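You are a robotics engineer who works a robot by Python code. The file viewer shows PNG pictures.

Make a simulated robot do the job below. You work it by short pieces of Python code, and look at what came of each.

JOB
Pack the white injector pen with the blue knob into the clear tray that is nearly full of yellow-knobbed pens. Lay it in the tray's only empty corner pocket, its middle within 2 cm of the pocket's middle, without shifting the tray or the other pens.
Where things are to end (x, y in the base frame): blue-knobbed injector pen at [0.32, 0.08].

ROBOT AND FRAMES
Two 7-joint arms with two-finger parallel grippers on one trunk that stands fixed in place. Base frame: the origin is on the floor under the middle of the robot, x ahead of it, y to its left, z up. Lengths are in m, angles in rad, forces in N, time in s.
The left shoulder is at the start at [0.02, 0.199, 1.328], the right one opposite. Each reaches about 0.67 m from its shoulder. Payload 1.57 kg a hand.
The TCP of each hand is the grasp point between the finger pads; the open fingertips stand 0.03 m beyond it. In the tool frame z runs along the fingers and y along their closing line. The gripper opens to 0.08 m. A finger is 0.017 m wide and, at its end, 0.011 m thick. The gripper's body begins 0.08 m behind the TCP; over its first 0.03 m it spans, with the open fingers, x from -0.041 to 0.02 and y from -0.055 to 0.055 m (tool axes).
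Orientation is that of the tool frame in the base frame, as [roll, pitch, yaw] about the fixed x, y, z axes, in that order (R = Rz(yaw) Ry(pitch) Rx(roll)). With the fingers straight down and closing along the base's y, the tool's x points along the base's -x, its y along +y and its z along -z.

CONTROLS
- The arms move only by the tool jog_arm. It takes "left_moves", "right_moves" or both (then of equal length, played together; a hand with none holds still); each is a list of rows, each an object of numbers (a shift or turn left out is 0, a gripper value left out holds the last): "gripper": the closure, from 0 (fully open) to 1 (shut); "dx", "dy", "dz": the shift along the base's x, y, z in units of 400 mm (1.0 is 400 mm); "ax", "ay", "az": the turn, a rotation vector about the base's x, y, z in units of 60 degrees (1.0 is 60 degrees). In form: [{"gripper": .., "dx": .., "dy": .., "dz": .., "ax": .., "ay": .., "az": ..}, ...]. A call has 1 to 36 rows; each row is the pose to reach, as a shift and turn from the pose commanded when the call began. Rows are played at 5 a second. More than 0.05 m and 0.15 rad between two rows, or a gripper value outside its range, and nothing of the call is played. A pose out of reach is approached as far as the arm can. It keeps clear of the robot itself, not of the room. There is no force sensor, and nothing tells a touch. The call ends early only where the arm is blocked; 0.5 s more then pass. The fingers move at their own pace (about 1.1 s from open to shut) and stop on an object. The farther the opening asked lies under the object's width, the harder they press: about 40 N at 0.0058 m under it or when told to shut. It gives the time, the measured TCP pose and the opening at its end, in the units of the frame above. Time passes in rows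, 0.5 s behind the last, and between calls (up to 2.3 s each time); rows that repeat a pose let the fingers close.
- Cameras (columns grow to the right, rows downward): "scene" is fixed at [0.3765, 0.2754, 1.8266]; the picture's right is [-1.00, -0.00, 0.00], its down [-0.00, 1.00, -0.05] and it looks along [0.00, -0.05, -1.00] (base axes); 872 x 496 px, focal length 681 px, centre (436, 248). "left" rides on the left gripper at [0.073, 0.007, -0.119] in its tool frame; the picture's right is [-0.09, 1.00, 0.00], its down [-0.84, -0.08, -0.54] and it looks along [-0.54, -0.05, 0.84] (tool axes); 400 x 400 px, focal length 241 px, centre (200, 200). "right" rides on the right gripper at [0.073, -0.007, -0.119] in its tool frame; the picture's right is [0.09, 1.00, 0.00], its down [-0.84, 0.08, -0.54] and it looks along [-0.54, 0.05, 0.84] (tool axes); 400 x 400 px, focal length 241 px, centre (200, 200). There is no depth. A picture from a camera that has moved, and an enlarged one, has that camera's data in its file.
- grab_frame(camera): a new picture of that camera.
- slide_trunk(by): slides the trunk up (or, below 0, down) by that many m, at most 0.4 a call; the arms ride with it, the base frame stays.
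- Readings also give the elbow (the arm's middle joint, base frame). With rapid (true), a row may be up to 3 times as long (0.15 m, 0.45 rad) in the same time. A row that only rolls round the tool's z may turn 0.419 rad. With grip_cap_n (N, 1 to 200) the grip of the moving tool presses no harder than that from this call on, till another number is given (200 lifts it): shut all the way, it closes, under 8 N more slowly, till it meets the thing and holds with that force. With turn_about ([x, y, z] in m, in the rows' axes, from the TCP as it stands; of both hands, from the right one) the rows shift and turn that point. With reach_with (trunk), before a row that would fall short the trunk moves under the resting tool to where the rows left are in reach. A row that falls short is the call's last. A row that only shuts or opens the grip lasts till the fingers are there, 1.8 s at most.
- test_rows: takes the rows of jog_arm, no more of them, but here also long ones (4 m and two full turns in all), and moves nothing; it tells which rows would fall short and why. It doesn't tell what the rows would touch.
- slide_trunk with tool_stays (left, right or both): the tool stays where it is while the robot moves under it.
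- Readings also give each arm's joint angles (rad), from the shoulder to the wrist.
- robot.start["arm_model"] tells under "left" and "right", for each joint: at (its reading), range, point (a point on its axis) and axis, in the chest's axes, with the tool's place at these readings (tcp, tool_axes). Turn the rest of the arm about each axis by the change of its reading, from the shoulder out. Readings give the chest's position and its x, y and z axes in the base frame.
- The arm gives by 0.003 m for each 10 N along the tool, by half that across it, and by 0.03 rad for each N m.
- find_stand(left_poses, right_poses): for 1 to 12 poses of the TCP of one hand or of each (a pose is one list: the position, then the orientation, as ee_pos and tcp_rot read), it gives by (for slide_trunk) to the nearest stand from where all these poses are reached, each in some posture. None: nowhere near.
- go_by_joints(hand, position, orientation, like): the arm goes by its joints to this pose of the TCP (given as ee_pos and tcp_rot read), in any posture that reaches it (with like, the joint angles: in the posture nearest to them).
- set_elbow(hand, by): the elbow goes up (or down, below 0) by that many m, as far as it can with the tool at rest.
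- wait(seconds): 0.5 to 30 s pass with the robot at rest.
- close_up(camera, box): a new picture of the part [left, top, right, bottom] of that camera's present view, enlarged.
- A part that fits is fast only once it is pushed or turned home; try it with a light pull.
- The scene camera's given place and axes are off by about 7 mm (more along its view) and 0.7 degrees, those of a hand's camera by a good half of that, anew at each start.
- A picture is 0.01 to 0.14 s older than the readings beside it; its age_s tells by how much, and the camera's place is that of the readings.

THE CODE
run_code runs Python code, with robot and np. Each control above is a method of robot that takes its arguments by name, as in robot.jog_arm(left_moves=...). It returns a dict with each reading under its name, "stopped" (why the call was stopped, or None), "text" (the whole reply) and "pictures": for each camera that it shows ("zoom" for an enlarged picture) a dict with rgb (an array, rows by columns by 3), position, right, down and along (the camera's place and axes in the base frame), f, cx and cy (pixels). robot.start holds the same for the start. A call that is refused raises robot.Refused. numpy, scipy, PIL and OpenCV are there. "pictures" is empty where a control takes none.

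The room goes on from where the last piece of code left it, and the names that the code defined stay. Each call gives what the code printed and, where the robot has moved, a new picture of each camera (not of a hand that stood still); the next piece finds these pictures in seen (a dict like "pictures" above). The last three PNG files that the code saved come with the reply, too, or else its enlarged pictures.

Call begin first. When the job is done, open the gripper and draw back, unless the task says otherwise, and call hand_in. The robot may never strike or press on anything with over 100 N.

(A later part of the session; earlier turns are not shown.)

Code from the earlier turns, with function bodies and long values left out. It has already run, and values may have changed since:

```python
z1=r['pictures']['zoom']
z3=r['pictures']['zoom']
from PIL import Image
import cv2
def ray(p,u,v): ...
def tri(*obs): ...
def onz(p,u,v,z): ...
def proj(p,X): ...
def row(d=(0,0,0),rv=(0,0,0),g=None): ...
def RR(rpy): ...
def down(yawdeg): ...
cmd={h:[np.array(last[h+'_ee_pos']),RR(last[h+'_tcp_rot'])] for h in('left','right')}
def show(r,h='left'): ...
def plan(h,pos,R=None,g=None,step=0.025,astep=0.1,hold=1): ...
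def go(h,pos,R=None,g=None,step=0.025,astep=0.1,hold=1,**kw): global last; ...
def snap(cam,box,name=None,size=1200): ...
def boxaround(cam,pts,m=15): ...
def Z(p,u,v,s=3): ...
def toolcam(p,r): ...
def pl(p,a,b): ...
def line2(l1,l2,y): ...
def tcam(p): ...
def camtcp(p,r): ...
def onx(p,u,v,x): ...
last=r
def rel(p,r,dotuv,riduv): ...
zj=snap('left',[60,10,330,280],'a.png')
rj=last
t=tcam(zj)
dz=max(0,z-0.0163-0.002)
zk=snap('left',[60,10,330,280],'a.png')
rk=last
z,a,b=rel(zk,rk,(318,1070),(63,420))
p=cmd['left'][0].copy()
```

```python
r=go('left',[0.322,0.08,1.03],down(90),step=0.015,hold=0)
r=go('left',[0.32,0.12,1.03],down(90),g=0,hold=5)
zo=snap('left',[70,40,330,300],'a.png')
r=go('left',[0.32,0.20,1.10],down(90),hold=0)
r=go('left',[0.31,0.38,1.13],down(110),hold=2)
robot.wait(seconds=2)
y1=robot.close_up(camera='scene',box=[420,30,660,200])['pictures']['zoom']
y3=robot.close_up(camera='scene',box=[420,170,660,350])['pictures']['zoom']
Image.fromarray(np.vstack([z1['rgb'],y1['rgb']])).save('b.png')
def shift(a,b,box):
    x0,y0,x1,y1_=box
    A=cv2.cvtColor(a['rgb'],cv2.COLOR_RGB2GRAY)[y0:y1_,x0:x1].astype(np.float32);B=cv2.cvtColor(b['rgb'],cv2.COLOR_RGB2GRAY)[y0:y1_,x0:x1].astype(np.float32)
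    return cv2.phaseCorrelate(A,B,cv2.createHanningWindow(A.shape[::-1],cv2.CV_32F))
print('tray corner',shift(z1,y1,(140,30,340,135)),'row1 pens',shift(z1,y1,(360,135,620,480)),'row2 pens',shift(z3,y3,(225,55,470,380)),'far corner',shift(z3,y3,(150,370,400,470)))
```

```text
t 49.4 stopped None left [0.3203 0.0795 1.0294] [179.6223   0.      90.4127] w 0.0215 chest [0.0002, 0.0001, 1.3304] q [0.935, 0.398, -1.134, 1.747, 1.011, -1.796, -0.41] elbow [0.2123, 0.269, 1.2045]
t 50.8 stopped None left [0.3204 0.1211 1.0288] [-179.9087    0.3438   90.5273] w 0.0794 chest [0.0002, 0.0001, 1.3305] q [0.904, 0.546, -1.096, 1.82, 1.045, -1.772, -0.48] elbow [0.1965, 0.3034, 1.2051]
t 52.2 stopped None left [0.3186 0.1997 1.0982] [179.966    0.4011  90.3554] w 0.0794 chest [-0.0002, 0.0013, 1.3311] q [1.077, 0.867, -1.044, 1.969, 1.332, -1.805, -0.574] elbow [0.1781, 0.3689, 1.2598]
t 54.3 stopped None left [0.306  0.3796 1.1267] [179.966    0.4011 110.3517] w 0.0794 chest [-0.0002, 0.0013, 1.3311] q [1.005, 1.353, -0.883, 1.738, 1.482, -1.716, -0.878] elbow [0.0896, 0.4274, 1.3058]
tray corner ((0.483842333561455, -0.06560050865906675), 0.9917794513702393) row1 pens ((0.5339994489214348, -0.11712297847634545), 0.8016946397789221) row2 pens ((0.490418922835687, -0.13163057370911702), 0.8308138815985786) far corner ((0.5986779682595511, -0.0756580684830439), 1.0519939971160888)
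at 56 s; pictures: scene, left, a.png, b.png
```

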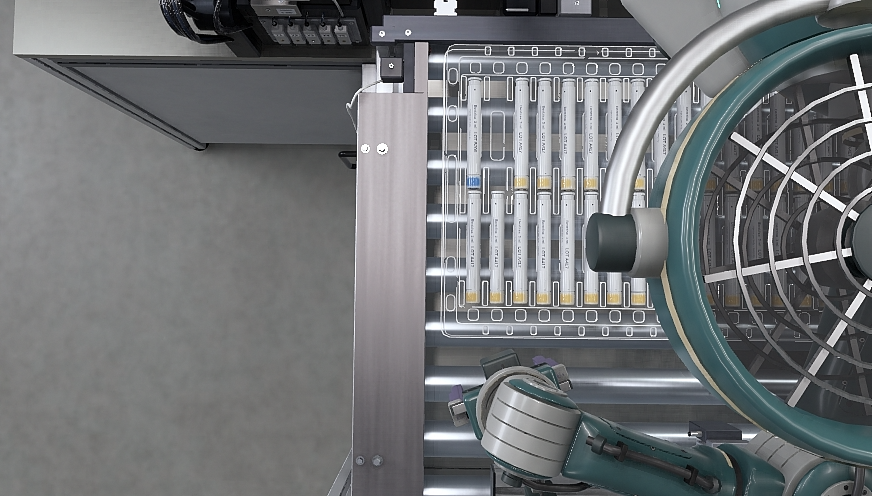

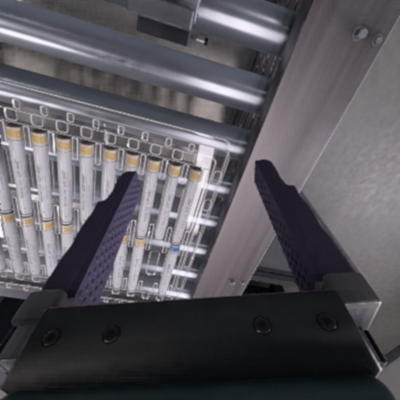

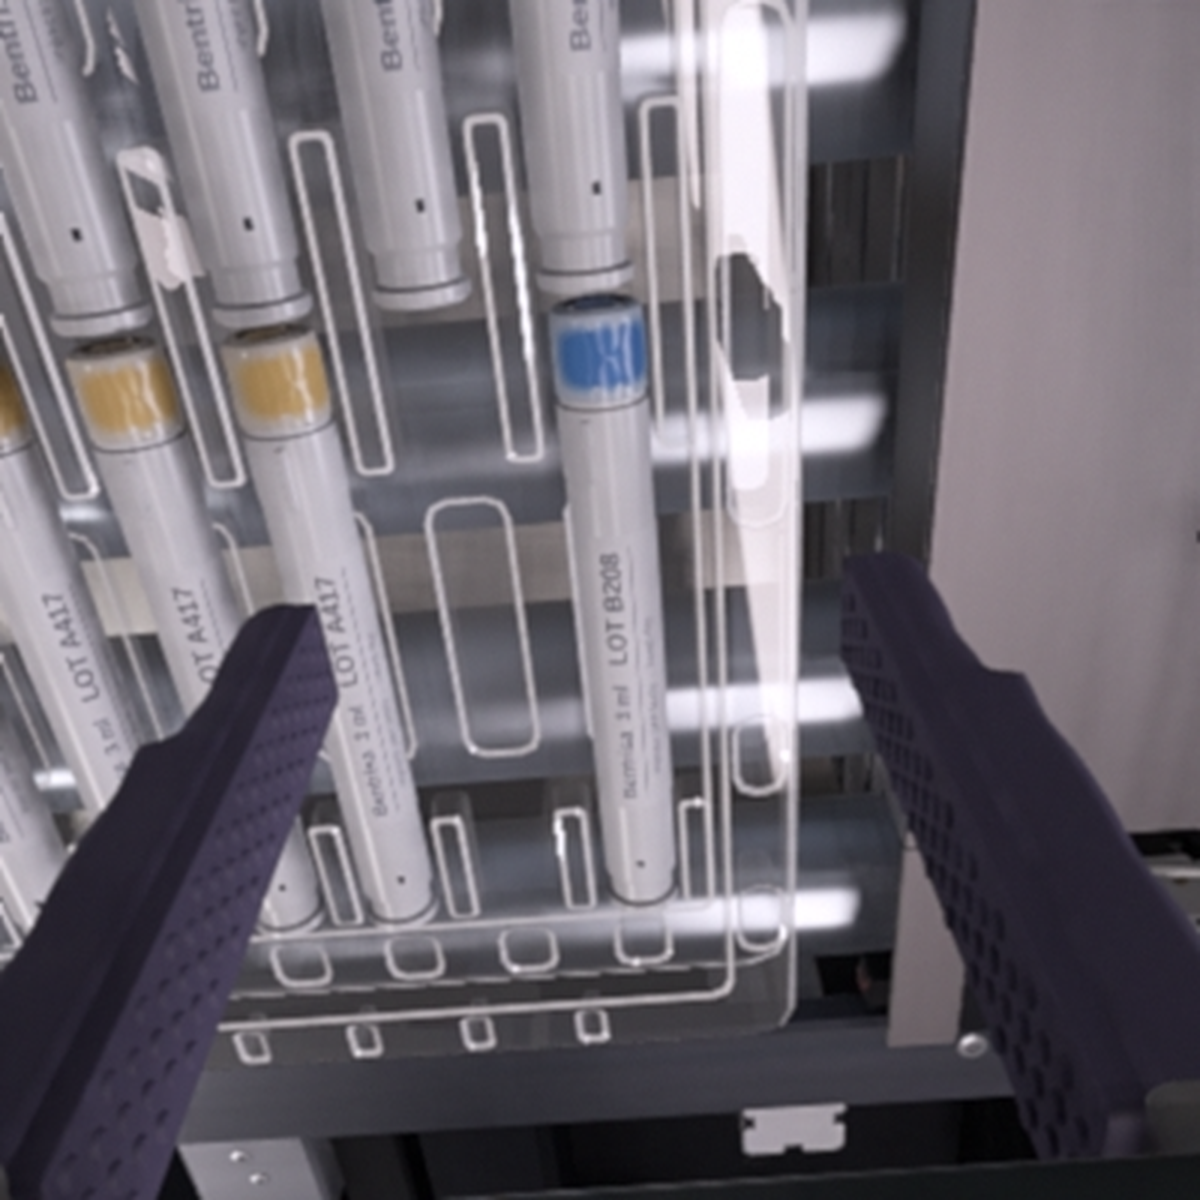

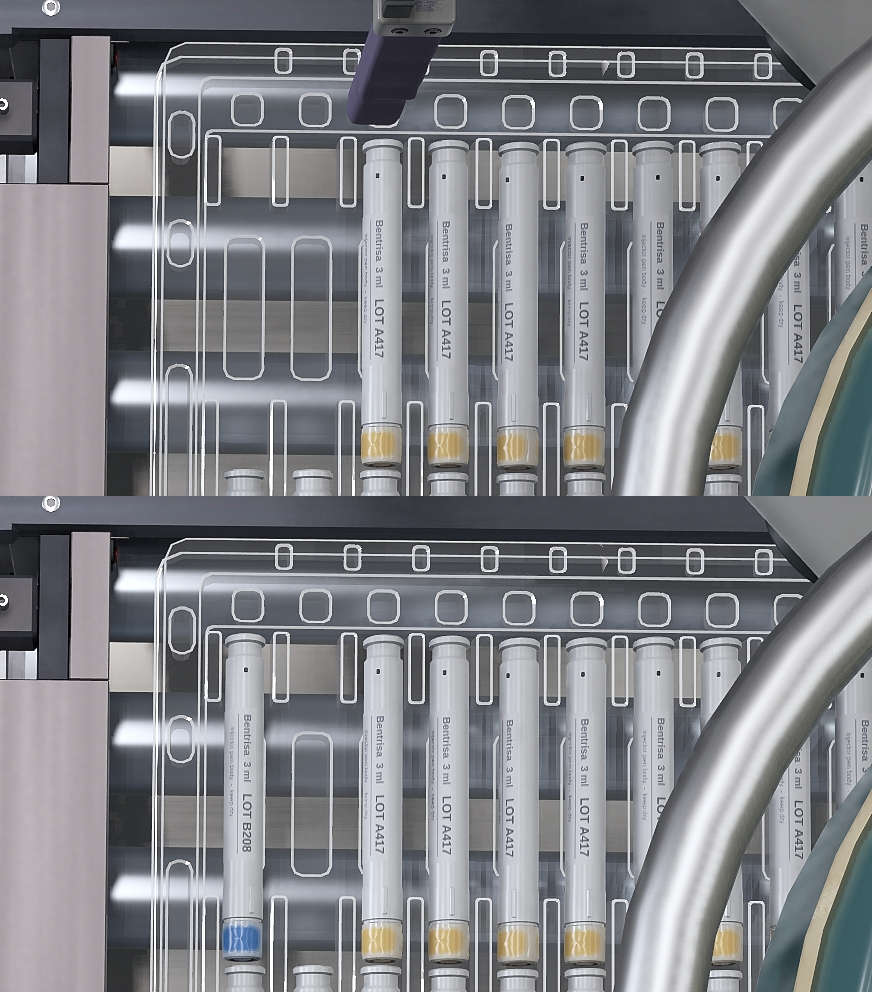

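```python
a=onz(*Z(zo,597,303),0.923);b=onz(*Z(zo,642,893),0.923);print('hand cam',a,b,(a+b)/2)
a=onz(y1,245,139,0.923);b=onz(y1,242,465,0.923);print('scene',(a+b)/2,'pocket middle (scene, start)',onz(z1,244,308,0.915))
show(last);show(last,'right')
```

```text
hand cam [0.3229 0.1476 0.923 ] [0.3219 0.0002 0.923 ] [0.3224 0.0739 0.923 ]
scene [0.3262 0.074  0.923 ] pocket middle (scene, start) [0.3255 0.0754 0.915 ]
t 54.3 stopped None left [0.306  0.3796 1.1267] [179.966    0.4011 110.3517] w 0.0794 chest [-0.0002, 0.0013, 1.3311] q [1.005, 1.353, -0.883, 1.738, 1.482, -1.716, -0.878] elbow [0.0896, 0.4274, 1.3058]
t 54.3 stopped None right [ 0.3299 -0.1879  1.1682] [179.966   0.    179.966] w 0.08 chest [-0.0002, 0.0013, 1.3311] q [1.522, 0.841, -1.314, 1.883, 1.609, -1.791, 1.042] elbow [0.1972, -0.3609, 1.3304]
at 56 s; pictures: none, as the robot has not moved
```

Request:
hand_in()

```text
Handed in.
```

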